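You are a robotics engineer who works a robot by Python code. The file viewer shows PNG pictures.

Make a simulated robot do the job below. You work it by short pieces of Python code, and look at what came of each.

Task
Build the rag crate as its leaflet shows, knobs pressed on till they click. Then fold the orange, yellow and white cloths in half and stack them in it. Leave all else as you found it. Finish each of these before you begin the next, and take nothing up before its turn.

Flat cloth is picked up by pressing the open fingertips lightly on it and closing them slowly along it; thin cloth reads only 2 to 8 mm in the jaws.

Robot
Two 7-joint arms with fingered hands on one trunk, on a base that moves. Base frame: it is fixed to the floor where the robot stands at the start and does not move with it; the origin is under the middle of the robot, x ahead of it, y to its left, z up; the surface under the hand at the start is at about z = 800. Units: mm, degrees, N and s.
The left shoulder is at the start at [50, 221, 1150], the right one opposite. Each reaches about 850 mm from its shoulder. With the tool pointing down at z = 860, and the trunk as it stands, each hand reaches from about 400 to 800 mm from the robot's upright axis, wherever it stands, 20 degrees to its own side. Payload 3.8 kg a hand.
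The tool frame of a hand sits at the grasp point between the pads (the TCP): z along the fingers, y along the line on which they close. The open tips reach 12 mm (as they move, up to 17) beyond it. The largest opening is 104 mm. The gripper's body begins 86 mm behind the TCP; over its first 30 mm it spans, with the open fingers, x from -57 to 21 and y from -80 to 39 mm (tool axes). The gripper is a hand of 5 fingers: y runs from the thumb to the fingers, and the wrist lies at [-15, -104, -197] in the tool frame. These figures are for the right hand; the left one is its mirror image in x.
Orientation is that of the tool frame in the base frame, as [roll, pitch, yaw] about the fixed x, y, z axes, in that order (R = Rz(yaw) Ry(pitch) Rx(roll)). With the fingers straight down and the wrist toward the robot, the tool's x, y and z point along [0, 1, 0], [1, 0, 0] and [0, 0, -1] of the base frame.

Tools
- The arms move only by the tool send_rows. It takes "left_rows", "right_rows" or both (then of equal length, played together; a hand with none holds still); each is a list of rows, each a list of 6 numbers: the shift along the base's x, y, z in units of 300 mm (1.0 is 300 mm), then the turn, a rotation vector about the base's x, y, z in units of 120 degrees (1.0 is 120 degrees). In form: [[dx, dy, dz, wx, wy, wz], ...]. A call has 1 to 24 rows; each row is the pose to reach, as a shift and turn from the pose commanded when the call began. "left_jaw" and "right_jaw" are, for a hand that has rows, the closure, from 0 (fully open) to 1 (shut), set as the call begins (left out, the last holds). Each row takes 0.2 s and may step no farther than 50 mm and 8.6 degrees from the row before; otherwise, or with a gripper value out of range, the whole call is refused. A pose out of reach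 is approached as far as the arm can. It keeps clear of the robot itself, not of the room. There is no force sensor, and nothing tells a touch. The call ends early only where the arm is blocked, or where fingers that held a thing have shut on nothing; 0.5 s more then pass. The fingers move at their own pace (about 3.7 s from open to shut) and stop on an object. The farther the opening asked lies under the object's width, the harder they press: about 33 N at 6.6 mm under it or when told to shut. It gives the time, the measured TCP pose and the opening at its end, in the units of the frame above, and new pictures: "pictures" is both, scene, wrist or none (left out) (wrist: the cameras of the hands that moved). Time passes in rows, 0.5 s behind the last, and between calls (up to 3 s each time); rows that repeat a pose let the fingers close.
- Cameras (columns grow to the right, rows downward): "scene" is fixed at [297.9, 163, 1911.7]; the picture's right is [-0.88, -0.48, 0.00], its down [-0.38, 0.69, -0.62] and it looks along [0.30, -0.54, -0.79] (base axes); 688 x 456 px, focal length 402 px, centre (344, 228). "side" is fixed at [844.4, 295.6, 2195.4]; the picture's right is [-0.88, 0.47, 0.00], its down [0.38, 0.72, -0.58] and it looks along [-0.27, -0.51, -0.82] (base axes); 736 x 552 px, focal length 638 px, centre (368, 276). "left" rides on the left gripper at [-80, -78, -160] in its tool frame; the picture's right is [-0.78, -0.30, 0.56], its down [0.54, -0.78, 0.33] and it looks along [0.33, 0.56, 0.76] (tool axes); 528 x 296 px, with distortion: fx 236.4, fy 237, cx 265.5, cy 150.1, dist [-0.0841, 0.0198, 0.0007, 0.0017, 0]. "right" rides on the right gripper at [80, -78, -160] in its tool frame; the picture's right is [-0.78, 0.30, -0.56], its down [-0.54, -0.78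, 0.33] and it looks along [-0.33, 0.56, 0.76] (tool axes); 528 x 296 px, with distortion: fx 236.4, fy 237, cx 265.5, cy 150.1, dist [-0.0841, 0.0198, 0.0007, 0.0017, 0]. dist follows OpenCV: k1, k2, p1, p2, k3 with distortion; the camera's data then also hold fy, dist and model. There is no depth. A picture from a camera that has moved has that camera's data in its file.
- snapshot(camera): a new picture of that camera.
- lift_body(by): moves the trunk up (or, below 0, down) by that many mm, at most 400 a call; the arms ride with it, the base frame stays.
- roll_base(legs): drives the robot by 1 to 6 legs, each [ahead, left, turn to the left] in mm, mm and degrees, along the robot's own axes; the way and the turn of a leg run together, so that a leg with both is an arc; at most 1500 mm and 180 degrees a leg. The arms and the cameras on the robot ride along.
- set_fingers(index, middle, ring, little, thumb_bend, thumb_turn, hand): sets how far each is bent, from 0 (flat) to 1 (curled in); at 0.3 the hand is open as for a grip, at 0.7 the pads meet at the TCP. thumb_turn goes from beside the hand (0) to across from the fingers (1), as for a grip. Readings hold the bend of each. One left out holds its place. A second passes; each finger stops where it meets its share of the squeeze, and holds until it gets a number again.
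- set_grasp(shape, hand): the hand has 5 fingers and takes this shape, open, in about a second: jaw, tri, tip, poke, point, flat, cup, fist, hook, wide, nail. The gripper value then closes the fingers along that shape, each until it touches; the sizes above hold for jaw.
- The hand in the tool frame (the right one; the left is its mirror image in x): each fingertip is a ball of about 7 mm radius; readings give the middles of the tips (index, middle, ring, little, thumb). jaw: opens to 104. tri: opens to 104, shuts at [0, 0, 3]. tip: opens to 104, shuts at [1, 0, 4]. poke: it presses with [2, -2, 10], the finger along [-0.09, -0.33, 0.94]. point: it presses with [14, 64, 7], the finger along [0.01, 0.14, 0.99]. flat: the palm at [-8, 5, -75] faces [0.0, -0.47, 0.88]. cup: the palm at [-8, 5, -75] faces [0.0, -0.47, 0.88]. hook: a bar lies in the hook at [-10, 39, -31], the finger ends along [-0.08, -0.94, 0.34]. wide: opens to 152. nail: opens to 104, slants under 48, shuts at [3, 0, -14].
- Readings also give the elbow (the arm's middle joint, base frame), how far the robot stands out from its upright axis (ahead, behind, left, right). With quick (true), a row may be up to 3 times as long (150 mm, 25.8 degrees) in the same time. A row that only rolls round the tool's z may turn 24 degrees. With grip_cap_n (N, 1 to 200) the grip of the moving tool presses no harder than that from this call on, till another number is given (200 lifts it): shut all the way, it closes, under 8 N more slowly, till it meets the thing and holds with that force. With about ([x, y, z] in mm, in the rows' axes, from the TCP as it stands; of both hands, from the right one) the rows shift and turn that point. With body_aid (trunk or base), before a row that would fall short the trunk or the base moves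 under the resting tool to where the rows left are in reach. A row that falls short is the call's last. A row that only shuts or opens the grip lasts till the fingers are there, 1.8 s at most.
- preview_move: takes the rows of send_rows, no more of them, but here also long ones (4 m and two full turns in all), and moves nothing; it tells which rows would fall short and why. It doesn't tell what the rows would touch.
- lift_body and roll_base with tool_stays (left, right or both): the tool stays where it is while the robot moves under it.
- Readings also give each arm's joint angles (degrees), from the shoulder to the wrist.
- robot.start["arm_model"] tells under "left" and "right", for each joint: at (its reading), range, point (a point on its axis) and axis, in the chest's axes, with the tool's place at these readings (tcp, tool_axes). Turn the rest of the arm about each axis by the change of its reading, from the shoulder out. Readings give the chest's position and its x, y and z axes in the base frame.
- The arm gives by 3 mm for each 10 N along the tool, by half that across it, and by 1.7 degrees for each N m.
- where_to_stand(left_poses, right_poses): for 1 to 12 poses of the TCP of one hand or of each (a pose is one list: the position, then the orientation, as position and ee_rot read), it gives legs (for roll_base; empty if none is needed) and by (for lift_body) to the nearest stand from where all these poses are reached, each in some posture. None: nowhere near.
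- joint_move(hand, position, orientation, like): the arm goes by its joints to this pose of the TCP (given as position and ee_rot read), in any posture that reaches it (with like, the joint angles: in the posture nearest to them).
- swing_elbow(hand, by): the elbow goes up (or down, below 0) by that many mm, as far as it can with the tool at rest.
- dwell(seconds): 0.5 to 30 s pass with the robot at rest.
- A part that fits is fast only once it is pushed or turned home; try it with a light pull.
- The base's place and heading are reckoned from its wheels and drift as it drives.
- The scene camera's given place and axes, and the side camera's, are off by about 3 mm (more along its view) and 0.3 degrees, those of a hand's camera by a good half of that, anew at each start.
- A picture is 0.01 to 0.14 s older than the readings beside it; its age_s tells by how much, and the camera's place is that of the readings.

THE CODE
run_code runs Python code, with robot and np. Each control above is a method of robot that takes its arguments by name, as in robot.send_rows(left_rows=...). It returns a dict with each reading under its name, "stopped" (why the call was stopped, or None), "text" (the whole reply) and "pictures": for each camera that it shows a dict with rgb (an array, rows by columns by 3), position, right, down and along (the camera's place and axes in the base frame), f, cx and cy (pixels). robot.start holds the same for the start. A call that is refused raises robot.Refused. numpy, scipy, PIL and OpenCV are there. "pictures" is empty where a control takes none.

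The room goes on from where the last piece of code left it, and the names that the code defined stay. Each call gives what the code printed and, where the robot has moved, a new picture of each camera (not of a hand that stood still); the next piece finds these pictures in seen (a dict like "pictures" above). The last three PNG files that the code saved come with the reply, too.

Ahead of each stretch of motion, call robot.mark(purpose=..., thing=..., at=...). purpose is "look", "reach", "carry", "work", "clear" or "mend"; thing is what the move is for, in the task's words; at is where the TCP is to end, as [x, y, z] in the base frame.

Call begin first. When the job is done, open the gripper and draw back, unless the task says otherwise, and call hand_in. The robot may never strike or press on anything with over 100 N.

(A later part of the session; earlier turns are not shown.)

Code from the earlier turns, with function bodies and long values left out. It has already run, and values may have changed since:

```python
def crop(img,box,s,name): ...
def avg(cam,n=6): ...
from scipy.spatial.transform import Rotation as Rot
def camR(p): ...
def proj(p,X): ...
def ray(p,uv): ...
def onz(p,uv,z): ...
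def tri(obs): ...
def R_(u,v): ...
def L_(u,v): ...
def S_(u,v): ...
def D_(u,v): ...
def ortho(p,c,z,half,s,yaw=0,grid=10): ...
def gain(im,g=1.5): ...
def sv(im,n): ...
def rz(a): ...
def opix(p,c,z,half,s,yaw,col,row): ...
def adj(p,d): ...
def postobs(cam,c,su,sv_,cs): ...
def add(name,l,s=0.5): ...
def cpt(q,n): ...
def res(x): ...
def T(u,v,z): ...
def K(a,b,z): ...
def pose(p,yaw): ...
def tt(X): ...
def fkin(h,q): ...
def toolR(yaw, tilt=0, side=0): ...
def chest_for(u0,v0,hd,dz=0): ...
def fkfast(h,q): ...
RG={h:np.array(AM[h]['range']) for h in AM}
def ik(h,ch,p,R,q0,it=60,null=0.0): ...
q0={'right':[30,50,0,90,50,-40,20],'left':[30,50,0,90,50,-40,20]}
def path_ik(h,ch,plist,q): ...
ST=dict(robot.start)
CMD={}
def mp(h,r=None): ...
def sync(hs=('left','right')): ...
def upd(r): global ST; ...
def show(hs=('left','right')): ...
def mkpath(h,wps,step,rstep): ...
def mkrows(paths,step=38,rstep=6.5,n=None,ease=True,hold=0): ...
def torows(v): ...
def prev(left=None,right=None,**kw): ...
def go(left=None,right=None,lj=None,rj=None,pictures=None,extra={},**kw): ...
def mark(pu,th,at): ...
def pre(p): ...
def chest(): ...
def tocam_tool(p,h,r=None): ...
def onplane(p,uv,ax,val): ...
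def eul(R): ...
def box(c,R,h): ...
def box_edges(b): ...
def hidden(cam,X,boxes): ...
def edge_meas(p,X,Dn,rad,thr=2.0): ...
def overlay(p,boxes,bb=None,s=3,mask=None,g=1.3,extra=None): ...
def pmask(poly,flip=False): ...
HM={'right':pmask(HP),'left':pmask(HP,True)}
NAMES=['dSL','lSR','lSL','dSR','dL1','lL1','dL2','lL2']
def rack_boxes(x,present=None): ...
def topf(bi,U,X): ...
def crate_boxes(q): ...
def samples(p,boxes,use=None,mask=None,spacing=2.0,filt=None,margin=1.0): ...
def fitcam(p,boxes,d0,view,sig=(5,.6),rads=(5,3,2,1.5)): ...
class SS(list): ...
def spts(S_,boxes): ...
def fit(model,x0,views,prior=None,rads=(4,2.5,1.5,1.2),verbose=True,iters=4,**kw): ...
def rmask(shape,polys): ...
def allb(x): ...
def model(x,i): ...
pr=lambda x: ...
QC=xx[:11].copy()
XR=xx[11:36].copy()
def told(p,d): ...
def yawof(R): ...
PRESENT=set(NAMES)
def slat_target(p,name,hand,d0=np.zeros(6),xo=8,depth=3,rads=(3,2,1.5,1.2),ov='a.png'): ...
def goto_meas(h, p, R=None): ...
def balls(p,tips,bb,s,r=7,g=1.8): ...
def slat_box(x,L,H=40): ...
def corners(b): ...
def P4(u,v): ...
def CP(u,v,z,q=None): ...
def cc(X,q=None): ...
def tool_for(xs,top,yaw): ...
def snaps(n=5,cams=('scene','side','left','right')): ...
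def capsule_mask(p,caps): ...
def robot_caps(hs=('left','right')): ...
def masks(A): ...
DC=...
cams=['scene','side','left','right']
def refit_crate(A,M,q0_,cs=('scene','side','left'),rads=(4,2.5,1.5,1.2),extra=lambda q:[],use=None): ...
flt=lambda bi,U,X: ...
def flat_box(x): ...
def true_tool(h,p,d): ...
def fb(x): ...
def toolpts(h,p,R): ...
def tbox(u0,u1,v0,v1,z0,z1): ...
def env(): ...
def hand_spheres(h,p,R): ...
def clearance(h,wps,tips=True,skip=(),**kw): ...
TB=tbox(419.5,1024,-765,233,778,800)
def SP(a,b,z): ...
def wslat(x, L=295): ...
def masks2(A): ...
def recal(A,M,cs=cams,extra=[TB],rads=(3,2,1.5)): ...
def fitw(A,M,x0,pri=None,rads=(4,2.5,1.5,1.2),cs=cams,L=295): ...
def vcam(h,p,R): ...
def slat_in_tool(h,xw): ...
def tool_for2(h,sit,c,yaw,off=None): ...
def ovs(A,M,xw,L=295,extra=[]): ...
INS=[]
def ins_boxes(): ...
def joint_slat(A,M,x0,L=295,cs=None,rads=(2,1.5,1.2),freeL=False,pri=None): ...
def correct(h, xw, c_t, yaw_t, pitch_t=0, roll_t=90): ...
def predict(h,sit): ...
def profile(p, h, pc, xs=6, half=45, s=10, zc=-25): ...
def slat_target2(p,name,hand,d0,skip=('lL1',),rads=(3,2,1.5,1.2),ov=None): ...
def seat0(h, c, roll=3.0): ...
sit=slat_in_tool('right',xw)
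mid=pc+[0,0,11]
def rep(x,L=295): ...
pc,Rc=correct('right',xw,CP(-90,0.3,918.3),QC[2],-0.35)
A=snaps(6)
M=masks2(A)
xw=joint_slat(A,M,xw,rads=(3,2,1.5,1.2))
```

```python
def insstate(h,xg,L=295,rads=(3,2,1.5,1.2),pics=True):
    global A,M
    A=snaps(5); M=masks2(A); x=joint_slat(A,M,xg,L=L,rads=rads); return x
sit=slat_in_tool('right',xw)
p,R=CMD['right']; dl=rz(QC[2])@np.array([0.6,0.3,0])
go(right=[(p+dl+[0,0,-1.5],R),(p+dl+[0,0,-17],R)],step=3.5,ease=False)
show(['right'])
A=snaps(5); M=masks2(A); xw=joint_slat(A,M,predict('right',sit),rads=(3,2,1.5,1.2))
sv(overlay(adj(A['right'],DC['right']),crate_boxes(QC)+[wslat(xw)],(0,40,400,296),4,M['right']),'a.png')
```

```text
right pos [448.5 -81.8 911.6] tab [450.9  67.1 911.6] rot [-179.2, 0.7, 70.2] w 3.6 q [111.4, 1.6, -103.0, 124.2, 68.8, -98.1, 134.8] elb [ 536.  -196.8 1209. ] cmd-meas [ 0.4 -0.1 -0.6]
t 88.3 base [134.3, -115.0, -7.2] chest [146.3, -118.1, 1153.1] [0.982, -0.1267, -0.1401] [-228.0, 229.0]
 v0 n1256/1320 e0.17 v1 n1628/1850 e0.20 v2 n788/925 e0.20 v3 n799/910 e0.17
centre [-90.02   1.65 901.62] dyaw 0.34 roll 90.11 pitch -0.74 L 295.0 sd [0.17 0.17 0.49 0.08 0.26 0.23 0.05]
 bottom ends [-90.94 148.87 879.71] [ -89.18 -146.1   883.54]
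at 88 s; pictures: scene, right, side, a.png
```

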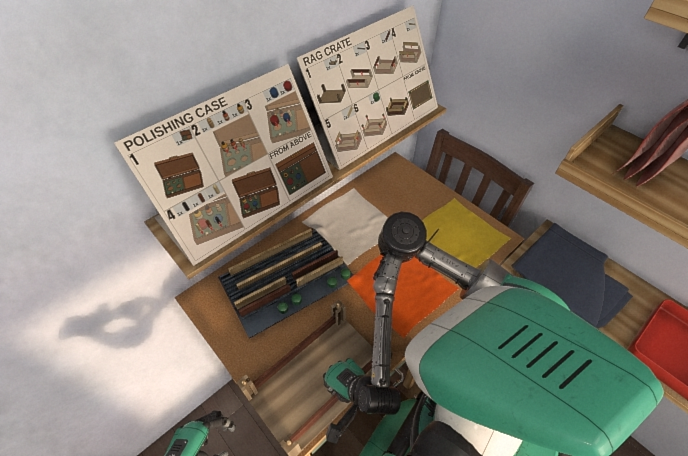

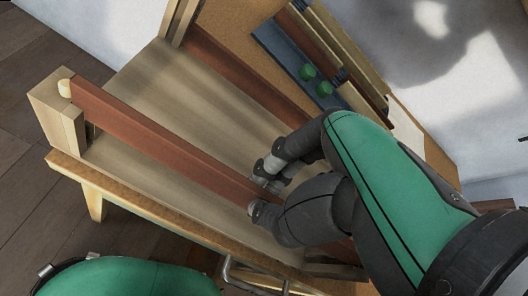

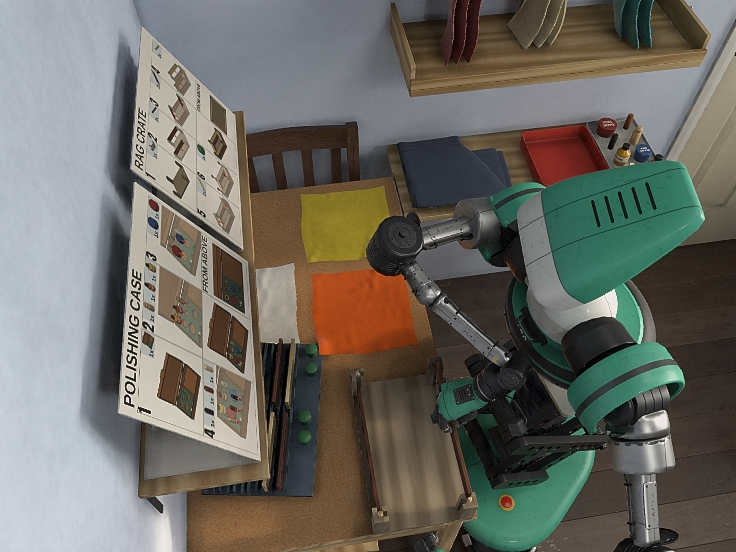

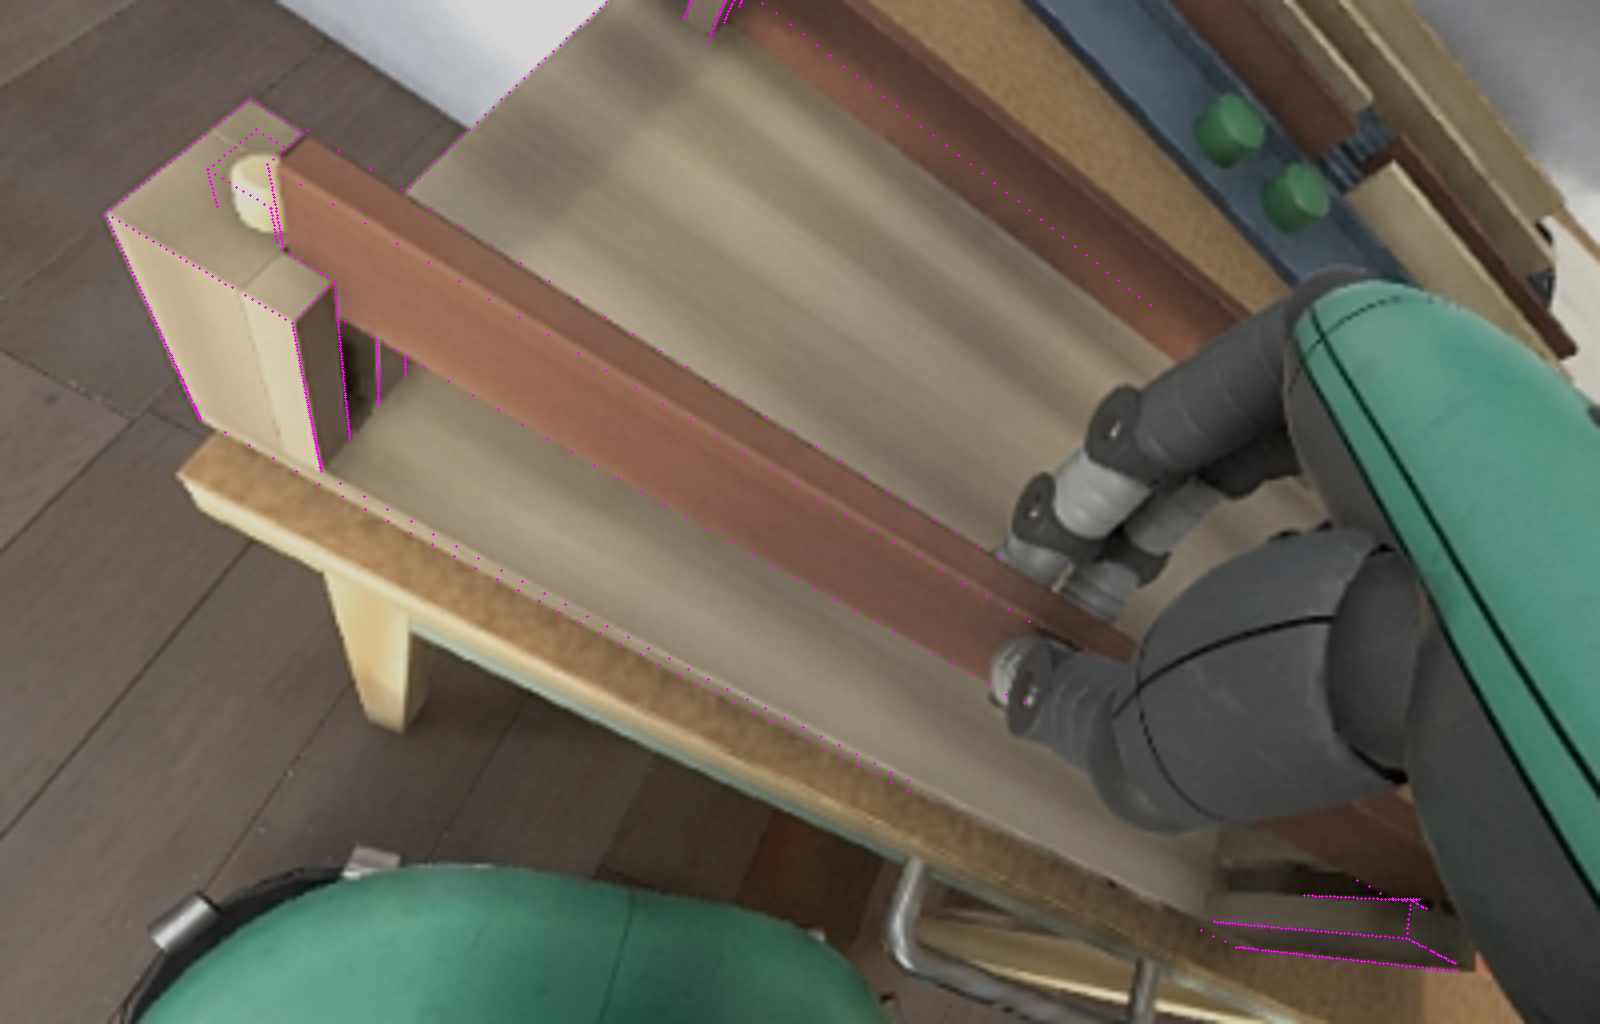

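```python
p,R=CMD['right']; dl=rz(QC[2])@np.array([-0.1,-0.7,0])
go(right=[(p+dl+[0,0,-30],R),(p+dl+[0,0,-70.5],R)],step=9)
show(['right']); print(ST['right_fingertips'])
A=snaps(5); M=masks2(A); xw=joint_slat(A,M,np.r_[CP(-90,0,832),QC[2],90,0],rads=(3,2,1.5,1.2))
sv(overlay(adj(A['right'],DC['right']),crate_boxes(QC)+[wslat(np.r_[CP(-90,0,832),QC[2],90,0])],(0,0,400,296),4,M['right']),'a.png')
sv(overlay(adj(A['left'],DC['left']),crate_boxes(QC)+[wslat(np.r_[CP(-90,0,832),QC[2],90,0])],(260,0,460,240),5,M['left']),'b.png')
```

```text
right pos [448.5 -82.3 841.9] tab [451.1  66.6 841.9] rot [-179.2, 0.8, 70.1] w 3.8 q [102.5, -0.8, -111.7, 120.8, 58.0, -96.1, 137.7] elb [ 538.6 -185.4 1162.1] cmd-meas [ 0.1 -0.3 -1.4]
t 91.0 base [134.3, -115.0, -7.2] chest [145.7, -118.2, 1154.8] [0.9823, -0.1268, -0.138] [-228.0, 229.0]
[[8.8, 7.4, 4.0], [-8.3, 7.6, 3.2], [-25.3, -4.7, -65.9], [-37.5, -4.2, -69.9], [-1.5, -10.1, 2.6]]
 v0 n1207/1280 e0.18 v1 n1681/1892 e0.19 v2 n730/867 e0.21 v3 n581/625 e0.18
centre [-98.24   2.65 835.46] dyaw -0.08 roll 113.44 pitch -0.75 L 295.0 sd [0.26 0.69 0.52 0.11 0.26 0.33 0.05]
 bottom ends [-105.98  149.91  815.18] [-106.41 -145.06  819.05]
at 91 s; pictures: scene, right, side, a.png, b.png
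```

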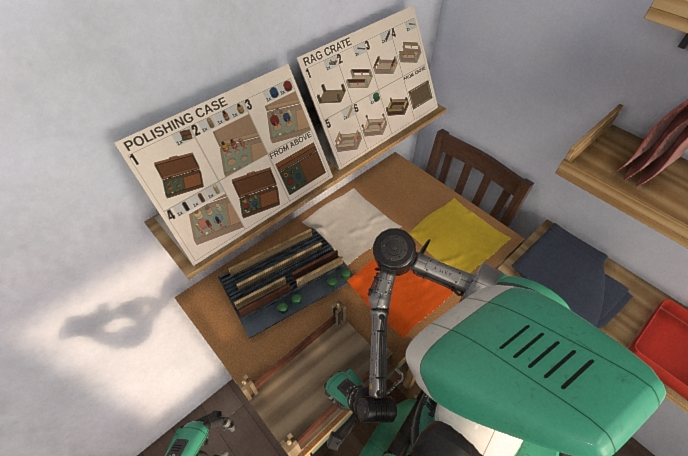

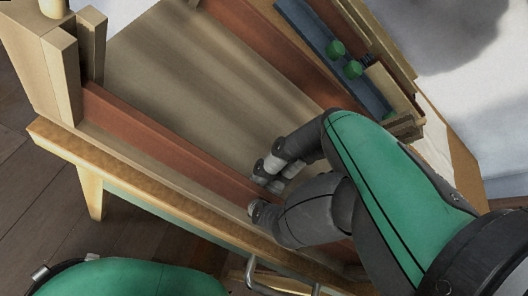

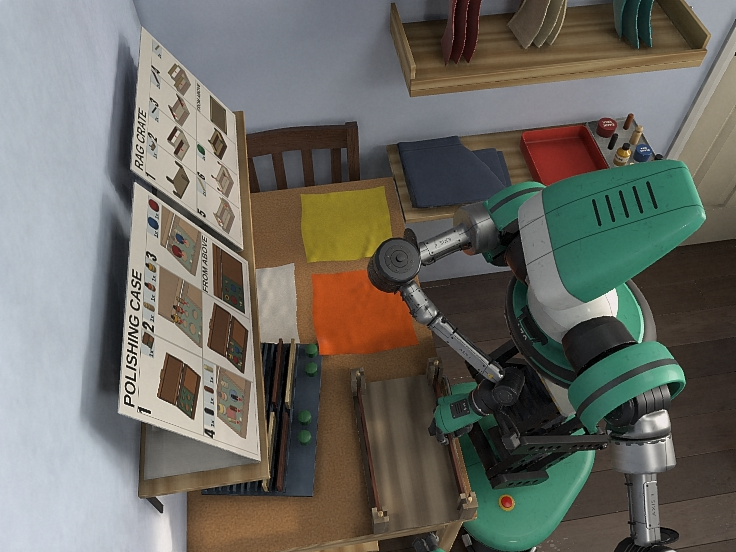

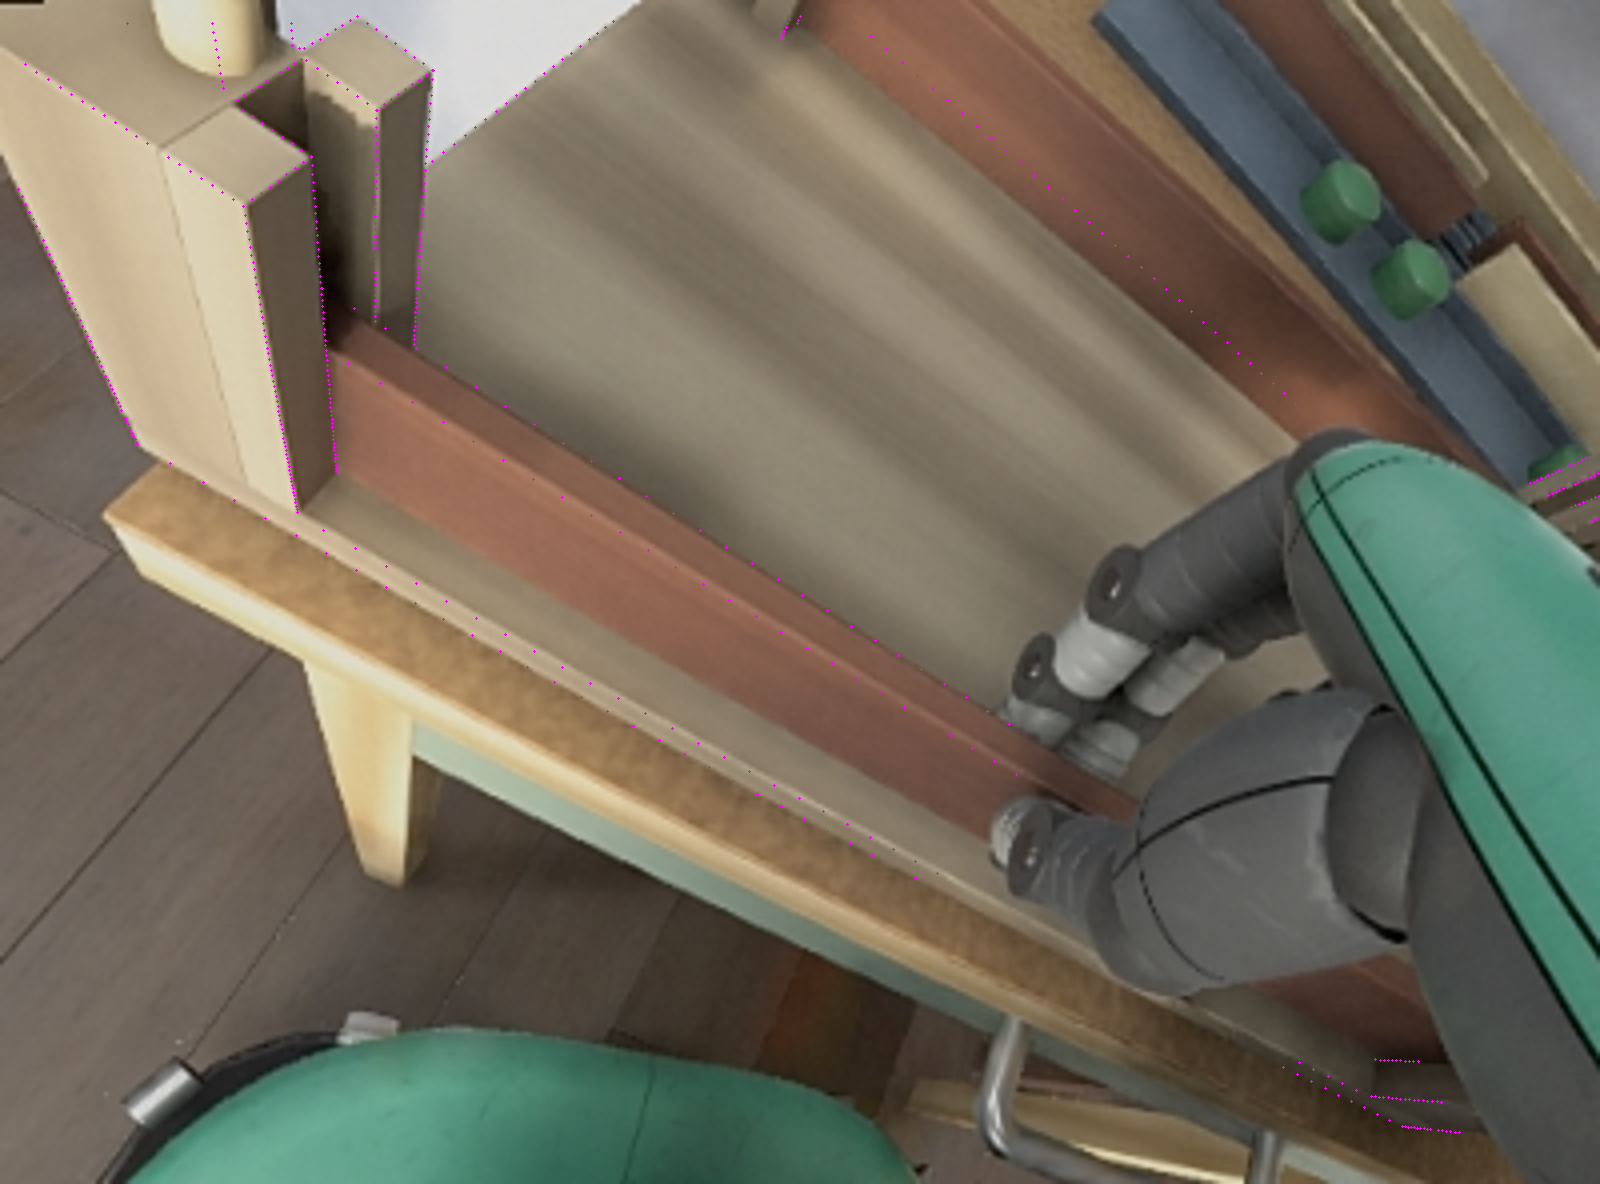

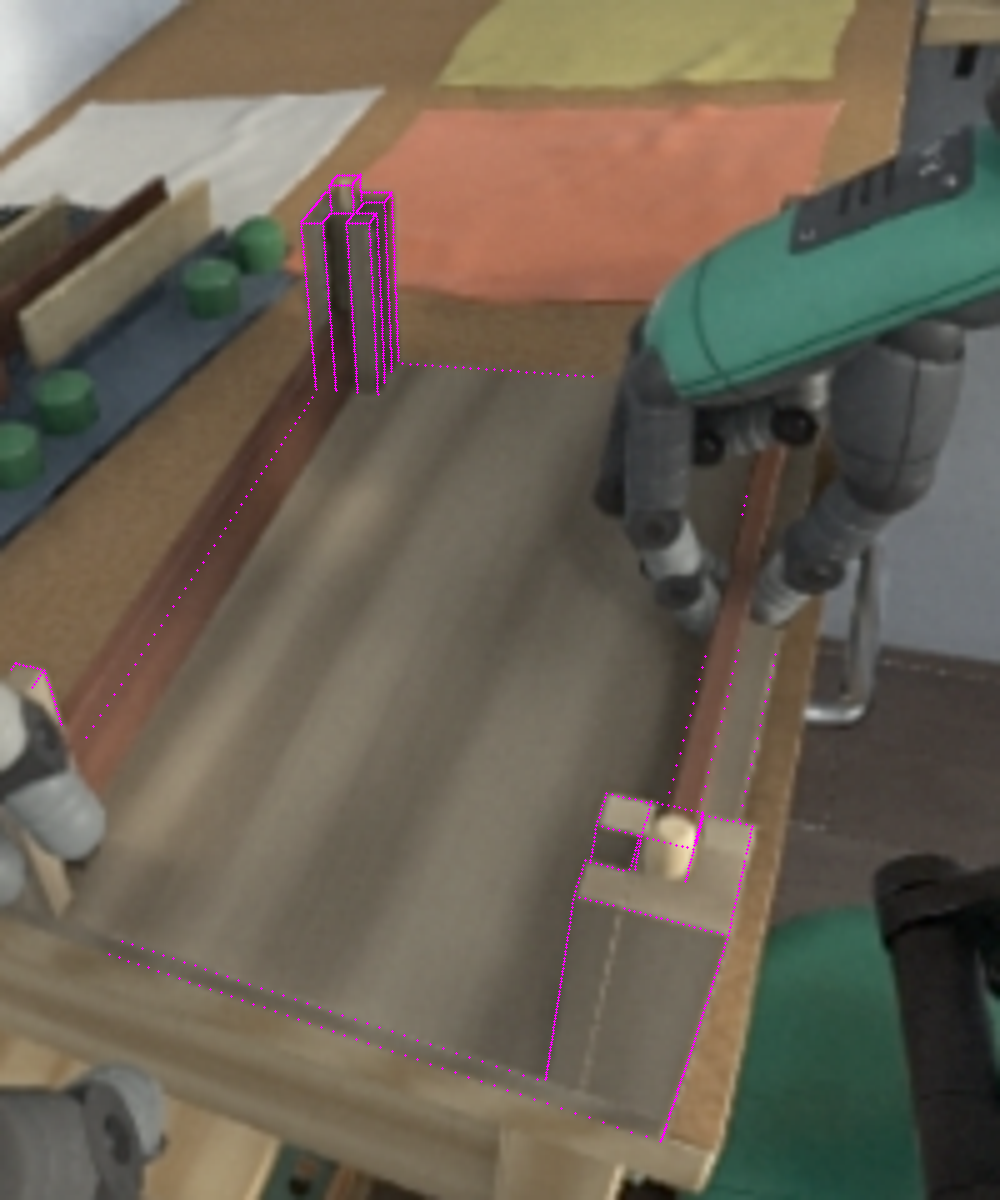

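```python
INS.append((-90,0,832,0,295))
recal(A,M,('scene','side','left','right'),extra=[TB]+ins_boxes())
B=rack_boxes(XR); 
for n in NAMES: print(n, rz(29)@B[NAMES.index(n)][0])
p,R=CMD['right']
W=[(p+[0,0,32],R),(T(540,20,892),toolR(-21,0)),(T(680,-80,888),toolR(-26,0)),(K(824,-13,868),toolR(-29.4,0))]
clearance('right',W,skip=('rack',)); prev(right=W)
for dz in (0,):
    for z in (945,838):
        q,e,m,P=ik('right',chest(),CP(0,-155,z),toolR(QC[2]+90),q0['right'] if isinstance(q0,dict) else ST['right_joint angles'],null=15); print('R',z,q,e,m,tt(P[3]))
        q,e,m,P=ik('left',chest(),CP(0,155,z),toolR(QC[2]-90),ST['left_joint angles'],null=15); print('L',z,q,e,m,tt(P[3]))
print(RG)
```

```text
v0 n1658/1720 e0.16
   scene [ 1.8 -0.4  0.2 -0.1 -0.1 -0.1]
 v0 n1814/1925 e0.15
   side [-0.4  0.5  1.3  0.  -0.2 -0.1]
 v0 n1182/1340 e0.25
   left [ 0.1  0.1  4.3 -0.3 -0.3  0.1]
 v0 n925/1004 e0.21
   right [-1.7 -0.8 -1.8 -0.1 -0.4  0.5]
dSL [794.  178.8 828.3]
lSR [794.2 -10.8 828.3]
lSL [824.2 178.8 828.3]
dSR [824.2 -10.8 828.3]
dL1 [854.2  83.9 828.3]
lL1 [884.4  83.8 828.3]
dL2 [914.3  84.2 828.3]
lL2 [944.3  83.7 828.3]
right 14 rows; joint margin 18; near: {('tip', 'post1-1'): (7, 7), ('thumbmid', 'post1-1'): (15, 8)}
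14 rows: every row is in reach
right fingertips at the last pose, as now bent (base frame): [[726.0, -407.0, 864.0], [718.0, -422.0, 865.0], [699.0, -431.0, 934.0], [692.0, -440.0, 938.0], [705.0, -407.0, 866.0]]
R 945 [ 49.3  58.7 -39.9 132.9  87.  -74.1 -16.6] 1.7784936595251473e-13 11.135011971884296 [ 431.6 -483.  1038.5]
L 945 [ 60.3  63.  -46.1 106.9 110.3 -86.8 -62.7] 2.3365833292246043e-13 28.23523242783652 [ 250.8  431.5 1073.1]
R 838 [ 30.5  55.  -39.3 128.4  73.2 -67.  -26.1] 1.300142380835242e-13 15.578709018503844 [ 393.3 -479.6  989.7]
L 838 [ 42.5  57.6 -40.1 103.   99.  -82.  -70.8] 1.741743570445278e-13 32.96900047225543 [ 238.1  414.3 1020. ]
{'left': array([[ -66.,  170.],
       [ -23.,  147.],
       [-147.,  147.],
       [   2.,  144.],
       [-164.,  164.],
       [-115.,  115.],
       [-172.,  172.]]), 'right': array([[ -66.,  170.],
       [ -23.,  147.],
       [-147.,  147.],
       [   2.,  144.],
       [-164.,  164.],
       [-115.,  115.],
       [-172.,  172.]])}
at 91 s; pictures: scene, side
```

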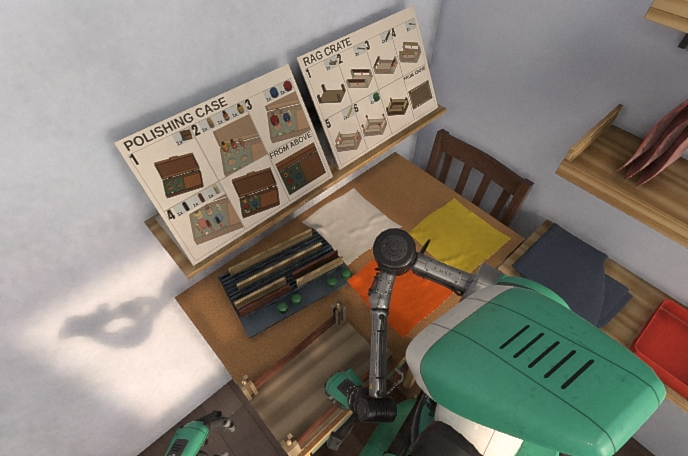

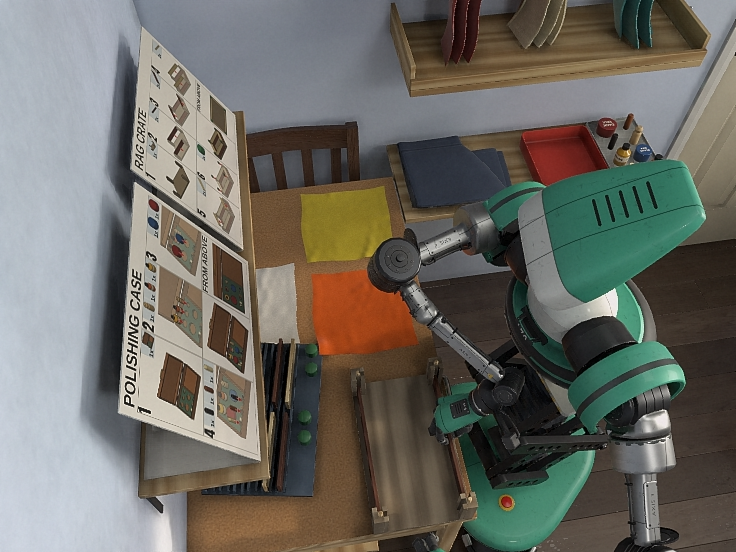

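```python
mark('clear','second dark long slat',p+[0,0,32])
go(right=[(p+[0,0,0.8],R)],n=2,ease=False,rj=1-13/104)
print(ST['right_gripper_width'],ST['right_fingertips'])
mark('reach','dark short slat',K(824,-12,836))
W=[(p+[0,0,34],R),(T(545,25,915),toolR(-21,0)),(T(690,-65,922),toolR(-26,0)),(K(823,-14,866),toolR(-29.4,0))]
clearance('right',W,skip=('rack',))
go(right=W)
show(['right']); print(ST['right_fingertips'])
A=snaps(5); M=masks2(A)
top,yw,d=slat_target2(A['right'],'dSR','right',np.array([0,2,0,-.1,-.4,.2]),ov='a.png')
p,R=mp('right'); tips=np.array([p+R@np.array(f) for f in ST['right_fingertips']]); print((rz(29)@tips.T).T, rz(29)@p)
```

```text
13.6 [[8.3, 13.6, 3.5], [-8.0, 13.5, 4.3], [-24.9, -6.2, -59.4], [-37.2, -6.4, -64.8], [-0.4, -15.2, 3.2]]
right 15 rows; joint margin 18; near: {('tip', 'post1-1'): (22, 8)}
right pos [ 713.3 -411.   866.3] tab [ 807.7 -159.2  866.3] rot [-179.9, 0.1, 60.6] w 13.8 q [106.3, 43.6, -115.0, 93.8, 55.6, -62.7, 86.2] elb [ 519.7 -406.2 1171. ] cmd-meas [-0.3 -0.2 -0.3]
t 96.1 base [134.3, -115.0, -7.2] chest [145.9, -118.0, 1154.7] [0.9823, -0.1268, -0.1382] [-228.0, 229.0]
[[8.3, 13.6, 3.5], [-8.0, 13.5, 4.3], [-24.7, -6.9, -55.1], [-37.1, -8.3, -61.1], [-0.4, -15.2, 3.2]]
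 v0 n424/428 e0.17
d [ 0.5  1.2 -1.2 -0.3 -0.2  0.4] sd [0.3 0.5 0.5 0.1 0.1 0.1] top [ 713.6 -409.4  848.7] K [822.6 -12.  848.7] yaw -29.39
[[836.8  -5.5 862.8]
 [836.6 -21.8 862. ]
 [816.1 -38.2 921.5]
 [814.7 -50.6 927.5]
 [807.9 -14.  863.1]] [823.1 -13.7 866.3]
at 96 s; pictures: scene, right, side, a.png
```

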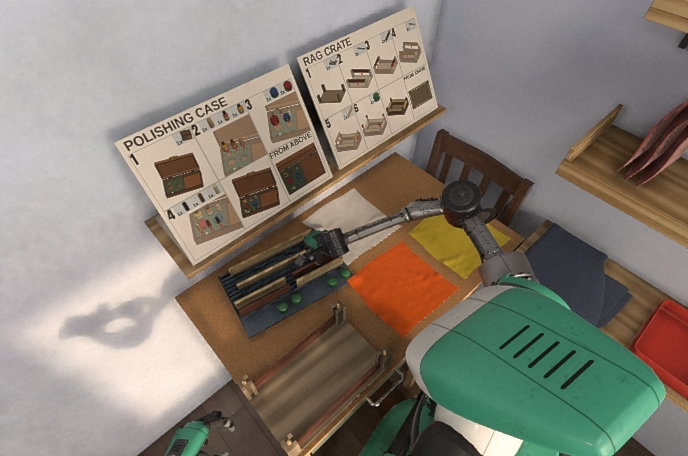

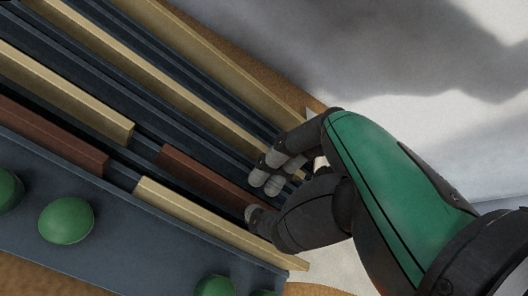

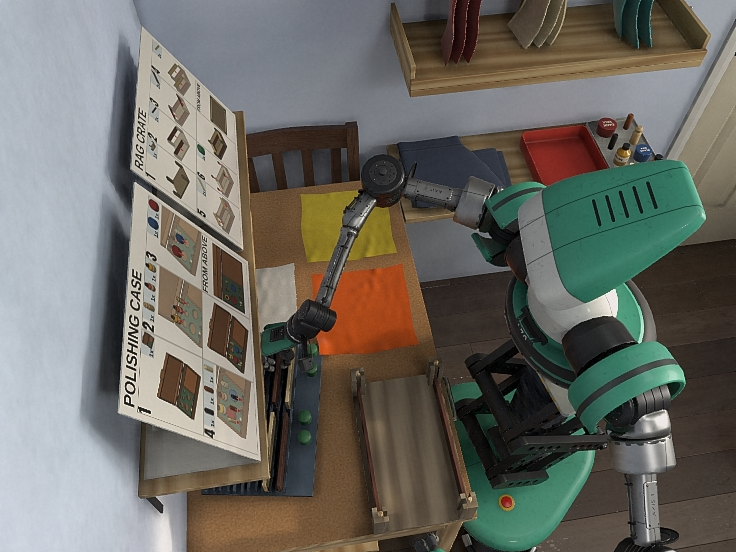

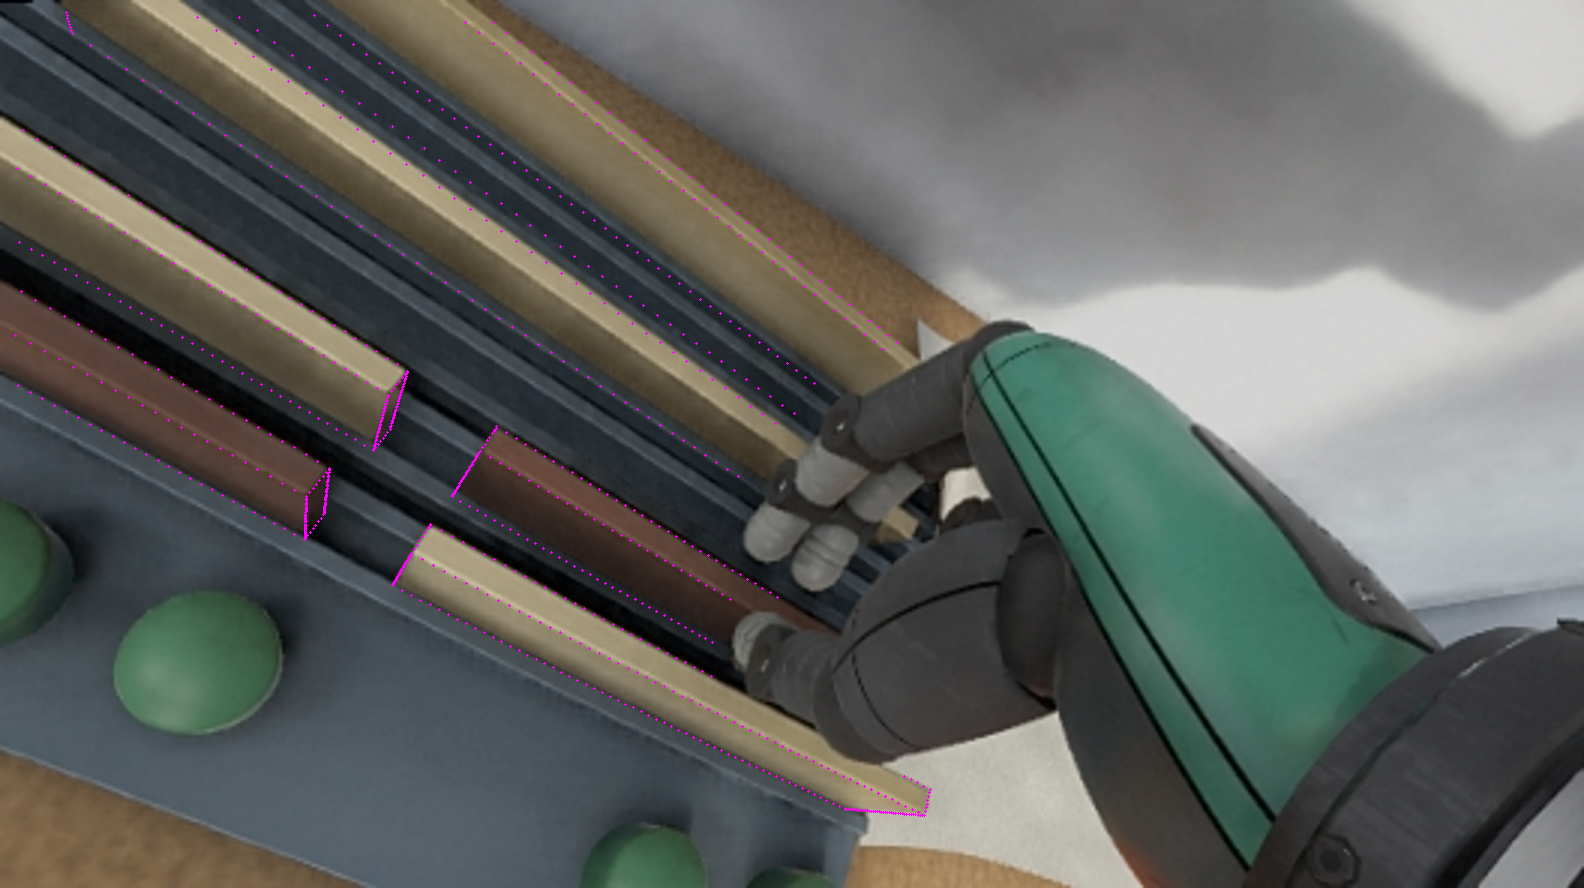

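```python
Rg=toolR(-29.4,0)
go(right=[(K(827,-13.2,857),Rg),(K(827,-13.2,844.6),Rg)],step=9)
show(['right']); e1=CMD['right'][0]-mp('right')[0]
if e1[2]>-1.5:
    go(right=[(K(826.5,-13.2,837.3),Rg)],n=6,ease=False,rj=1.0,extra=dict(grip_cap_n=3))
    show(['right']); print(ST['right_fingertips'])
A1=snaps(3,('right',)); sv(overlay(adj(A1['right'],d),rack_boxes(XR,PRESENT),None,3,HM['right'],g=1.8),'b.png')
```

```text
right pos [ 716.8 -412.7  845. ] tab [ 811.6 -159.7  845. ] rot [-180.0, 0.2, 60.7] w 13.8 q [104.3, 42.3, -116.2, 91.6, 54.1, -60.4, 87.5] elb [ 523.1 -400.7 1163.1] cmd-meas [ 0.1  0.2 -0.4]
t 97.2 base [134.3, -115.0, -7.2] chest [145.9, -118.0, 1155.1] [0.9823, -0.1268, -0.1379] [-228.0, 229.0]
right pos [ 716.7 -411.6  838.3] tab [ 811.1 -158.7  838.3] rot [-180.0, 0.1, 60.6] w 4.4 q [103.4, 41.9, -116.1, 91.1, 53.3, -60.1, 88.1] elb [ 523.8 -399.6 1158.8] cmd-meas [-0.2 -0.6 -1. ]
t 98.7 base [134.3, -115.0, -7.2] chest [145.6, -118.1, 1155.0] [0.9823, -0.1268, -0.1377] [-228.0, 229.0]
[[8.0, 8.8, 4.3], [-8.7, 8.0, 4.3], [-24.5, -5.8, -59.9], [-35.8, -8.5, -64.5], [-0.3, -11.2, 2.6]]
at 99 s; pictures: scene, right, side, b.png
```

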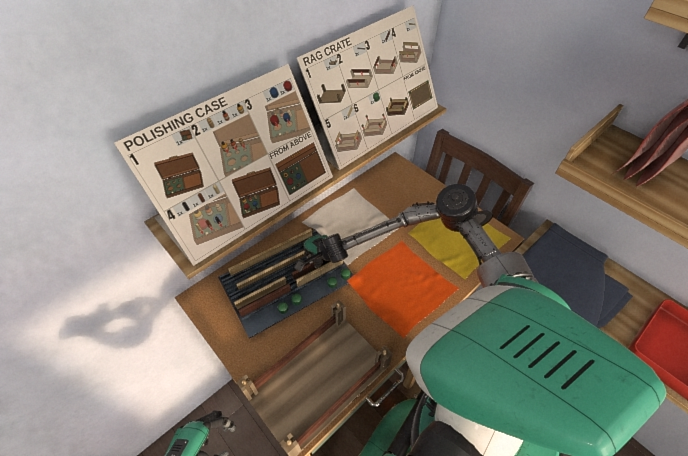

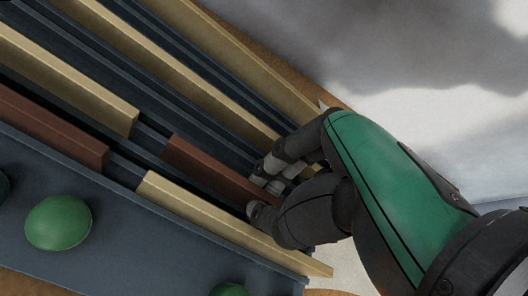

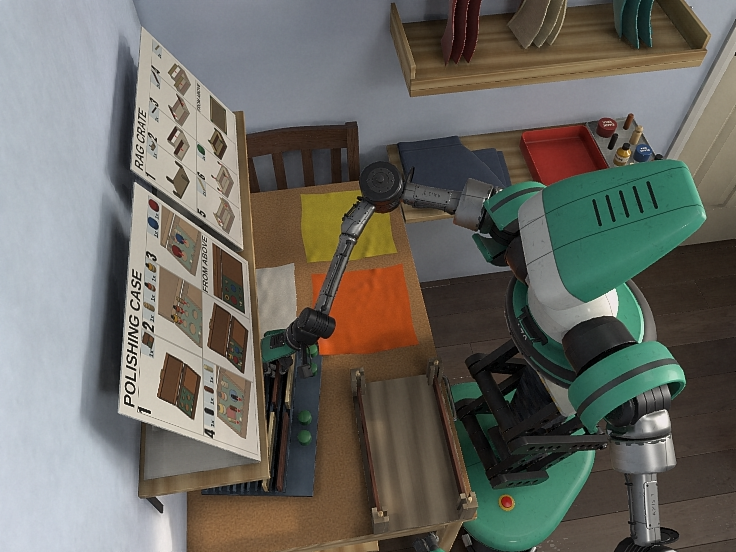

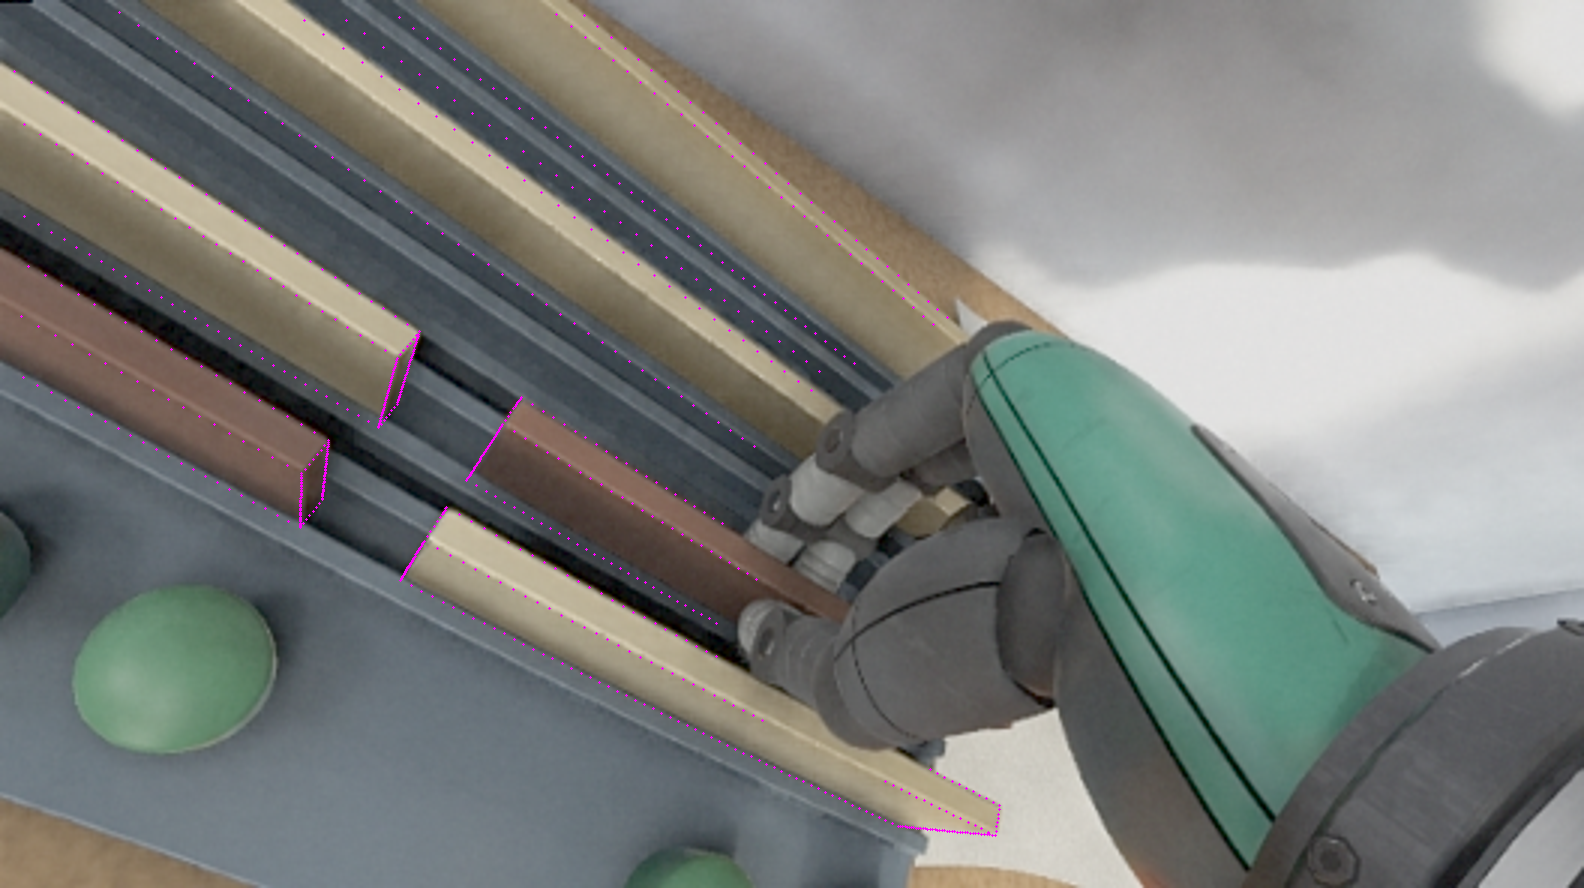

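```python
DC['right']=d.copy(); A=snaps(3); M=masks2(A)
LS=164.6
x0=np.r_[rack_boxes(XR)[3][0],-29,90,0]; sit=slat_in_tool('right',x0); print(sit[0],np.degrees(Rot.from_matrix(sit[1]@seat0('right',[0,0,0],0)[1].T).as_rotvec()))
pt,Rt=tool_for2('right',sit,CP(0,-155,936),QC[2]+90); print(pt,eul(Rt))
Wl=[(K(826.5,-13.2,852),Rg),(K(826,-13.2,892),Rg)]
Wc=[(T(750,-150,945),toolR(-10)),(T(630,-120,955),toolR(35)),(pt,Rt)]
clearance('right',Wl+Wc,skip=('rack',)); prev(right=Wl+Wc)
```

```text
[ 0.5 -3.7  9.5] [0.4 0.3 0. ]
[ 479.3 -255.4  946. ] [179.4102800099927, -0.05347893269490853, 160.48602815724897]
right 19 rows; joint margin 11; near: {}
19 rows: every row is in reach
right fingertips at the last pose, as now bent (base frame): [[475.0, -245.0, 942.0], [491.0, -251.0, 942.0], [501.0, -270.0, 1006.0], [511.0, -276.0, 1011.0], [476.0, -266.0, 943.0]]
at 99 s; pictures: scene, side
```

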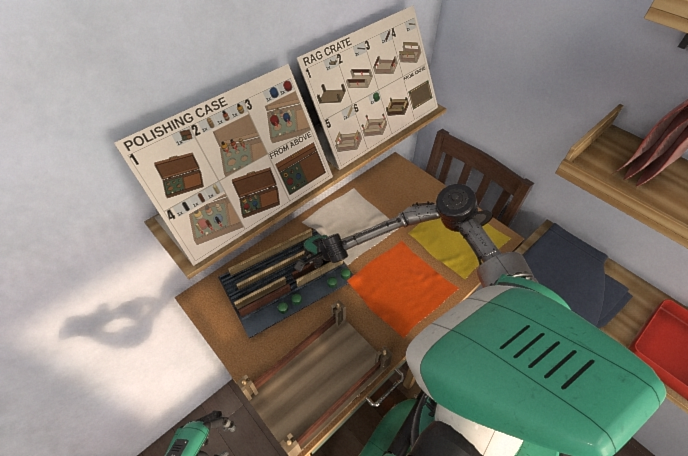

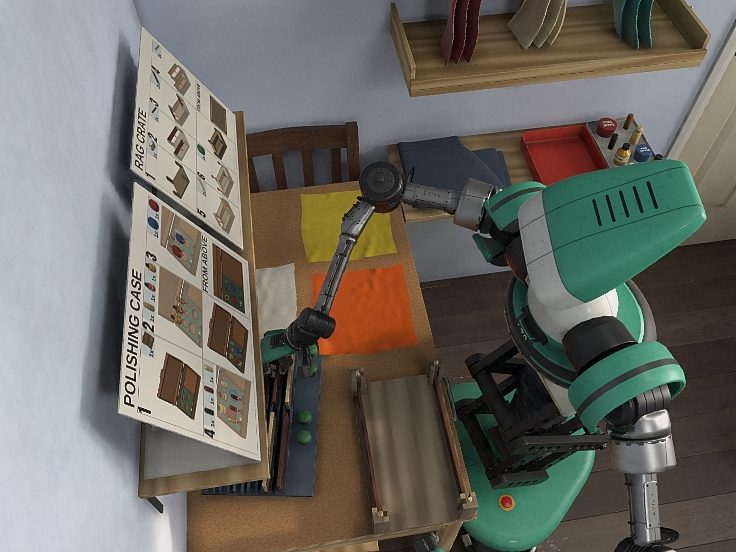

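```python
mark('carry','dark short slat',CP(0,-155,842))
go(right=[(K(826.5,-13.2,838.3),Rg)],n=2,ease=False,rj=1.0,extra=dict(grip_cap_n=16))
r=go(right=Wl,step=14)
PRESENT.discard('dSR'); print(ST['right_gripper_width'])
if not r['stopped'] and ST['right_gripper_width']>2:
    r=go(right=Wc,step=32)
show(['right']); print(ST['right_fingertips'])
A=snaps(5); M=masks2(A)
xw=predict('right',sit)
recal(A,M,cams,extra=[wslat(xw,LS),TB]+ins_boxes(),rads=(5,4,3,2,1.5))
xw=predict('right',sit); ovs(A,M,xw,LS,extra=ins_boxes())
```

```text
2.8
right pos [ 479.8 -255.   946.3] tab [536.4 -86.8 946.3] rot [179.4, 0.1, 160.7] w 2.8 q [116.4, 67.7, -110.3, 133.3, 104.2, -46.8, -18.9] elb [ 441.1 -501.3 1181.9] cmd-meas [-0.5 -0.4 -0.3]
t 105.0 base [134.3, -115.0, -7.2] chest [146.2, -118.1, 1153.6] [0.9821, -0.1267, -0.1397] [-228.0, 229.0]
[[8.9, 6.5, 3.7], [-8.7, 8.0, 4.3], [-24.7, -4.0, -65.7], [-37.6, -5.3, -69.8], [0.0, -10.0, 2.8]]
 v0 n1688/1778 e0.18
   scene [ 2.7  0.7 -0.4 -0.2 -0.1 -0.1]
 v0 n1665/1770 e0.22
   side [-0.1  0.6  1.3  0.  -0.2 -0.1]
 v0 n1309/1463 e0.25
   left [-0.1 -0.5  3.8 -0.2 -0.4  0.1]
 v0 n825/896 e0.16
   right [-1.8  3.5 -2.8 -0.7 -0.1  0.6]
at 105 s; pictures: scene, right, side, a.png, b.png
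```

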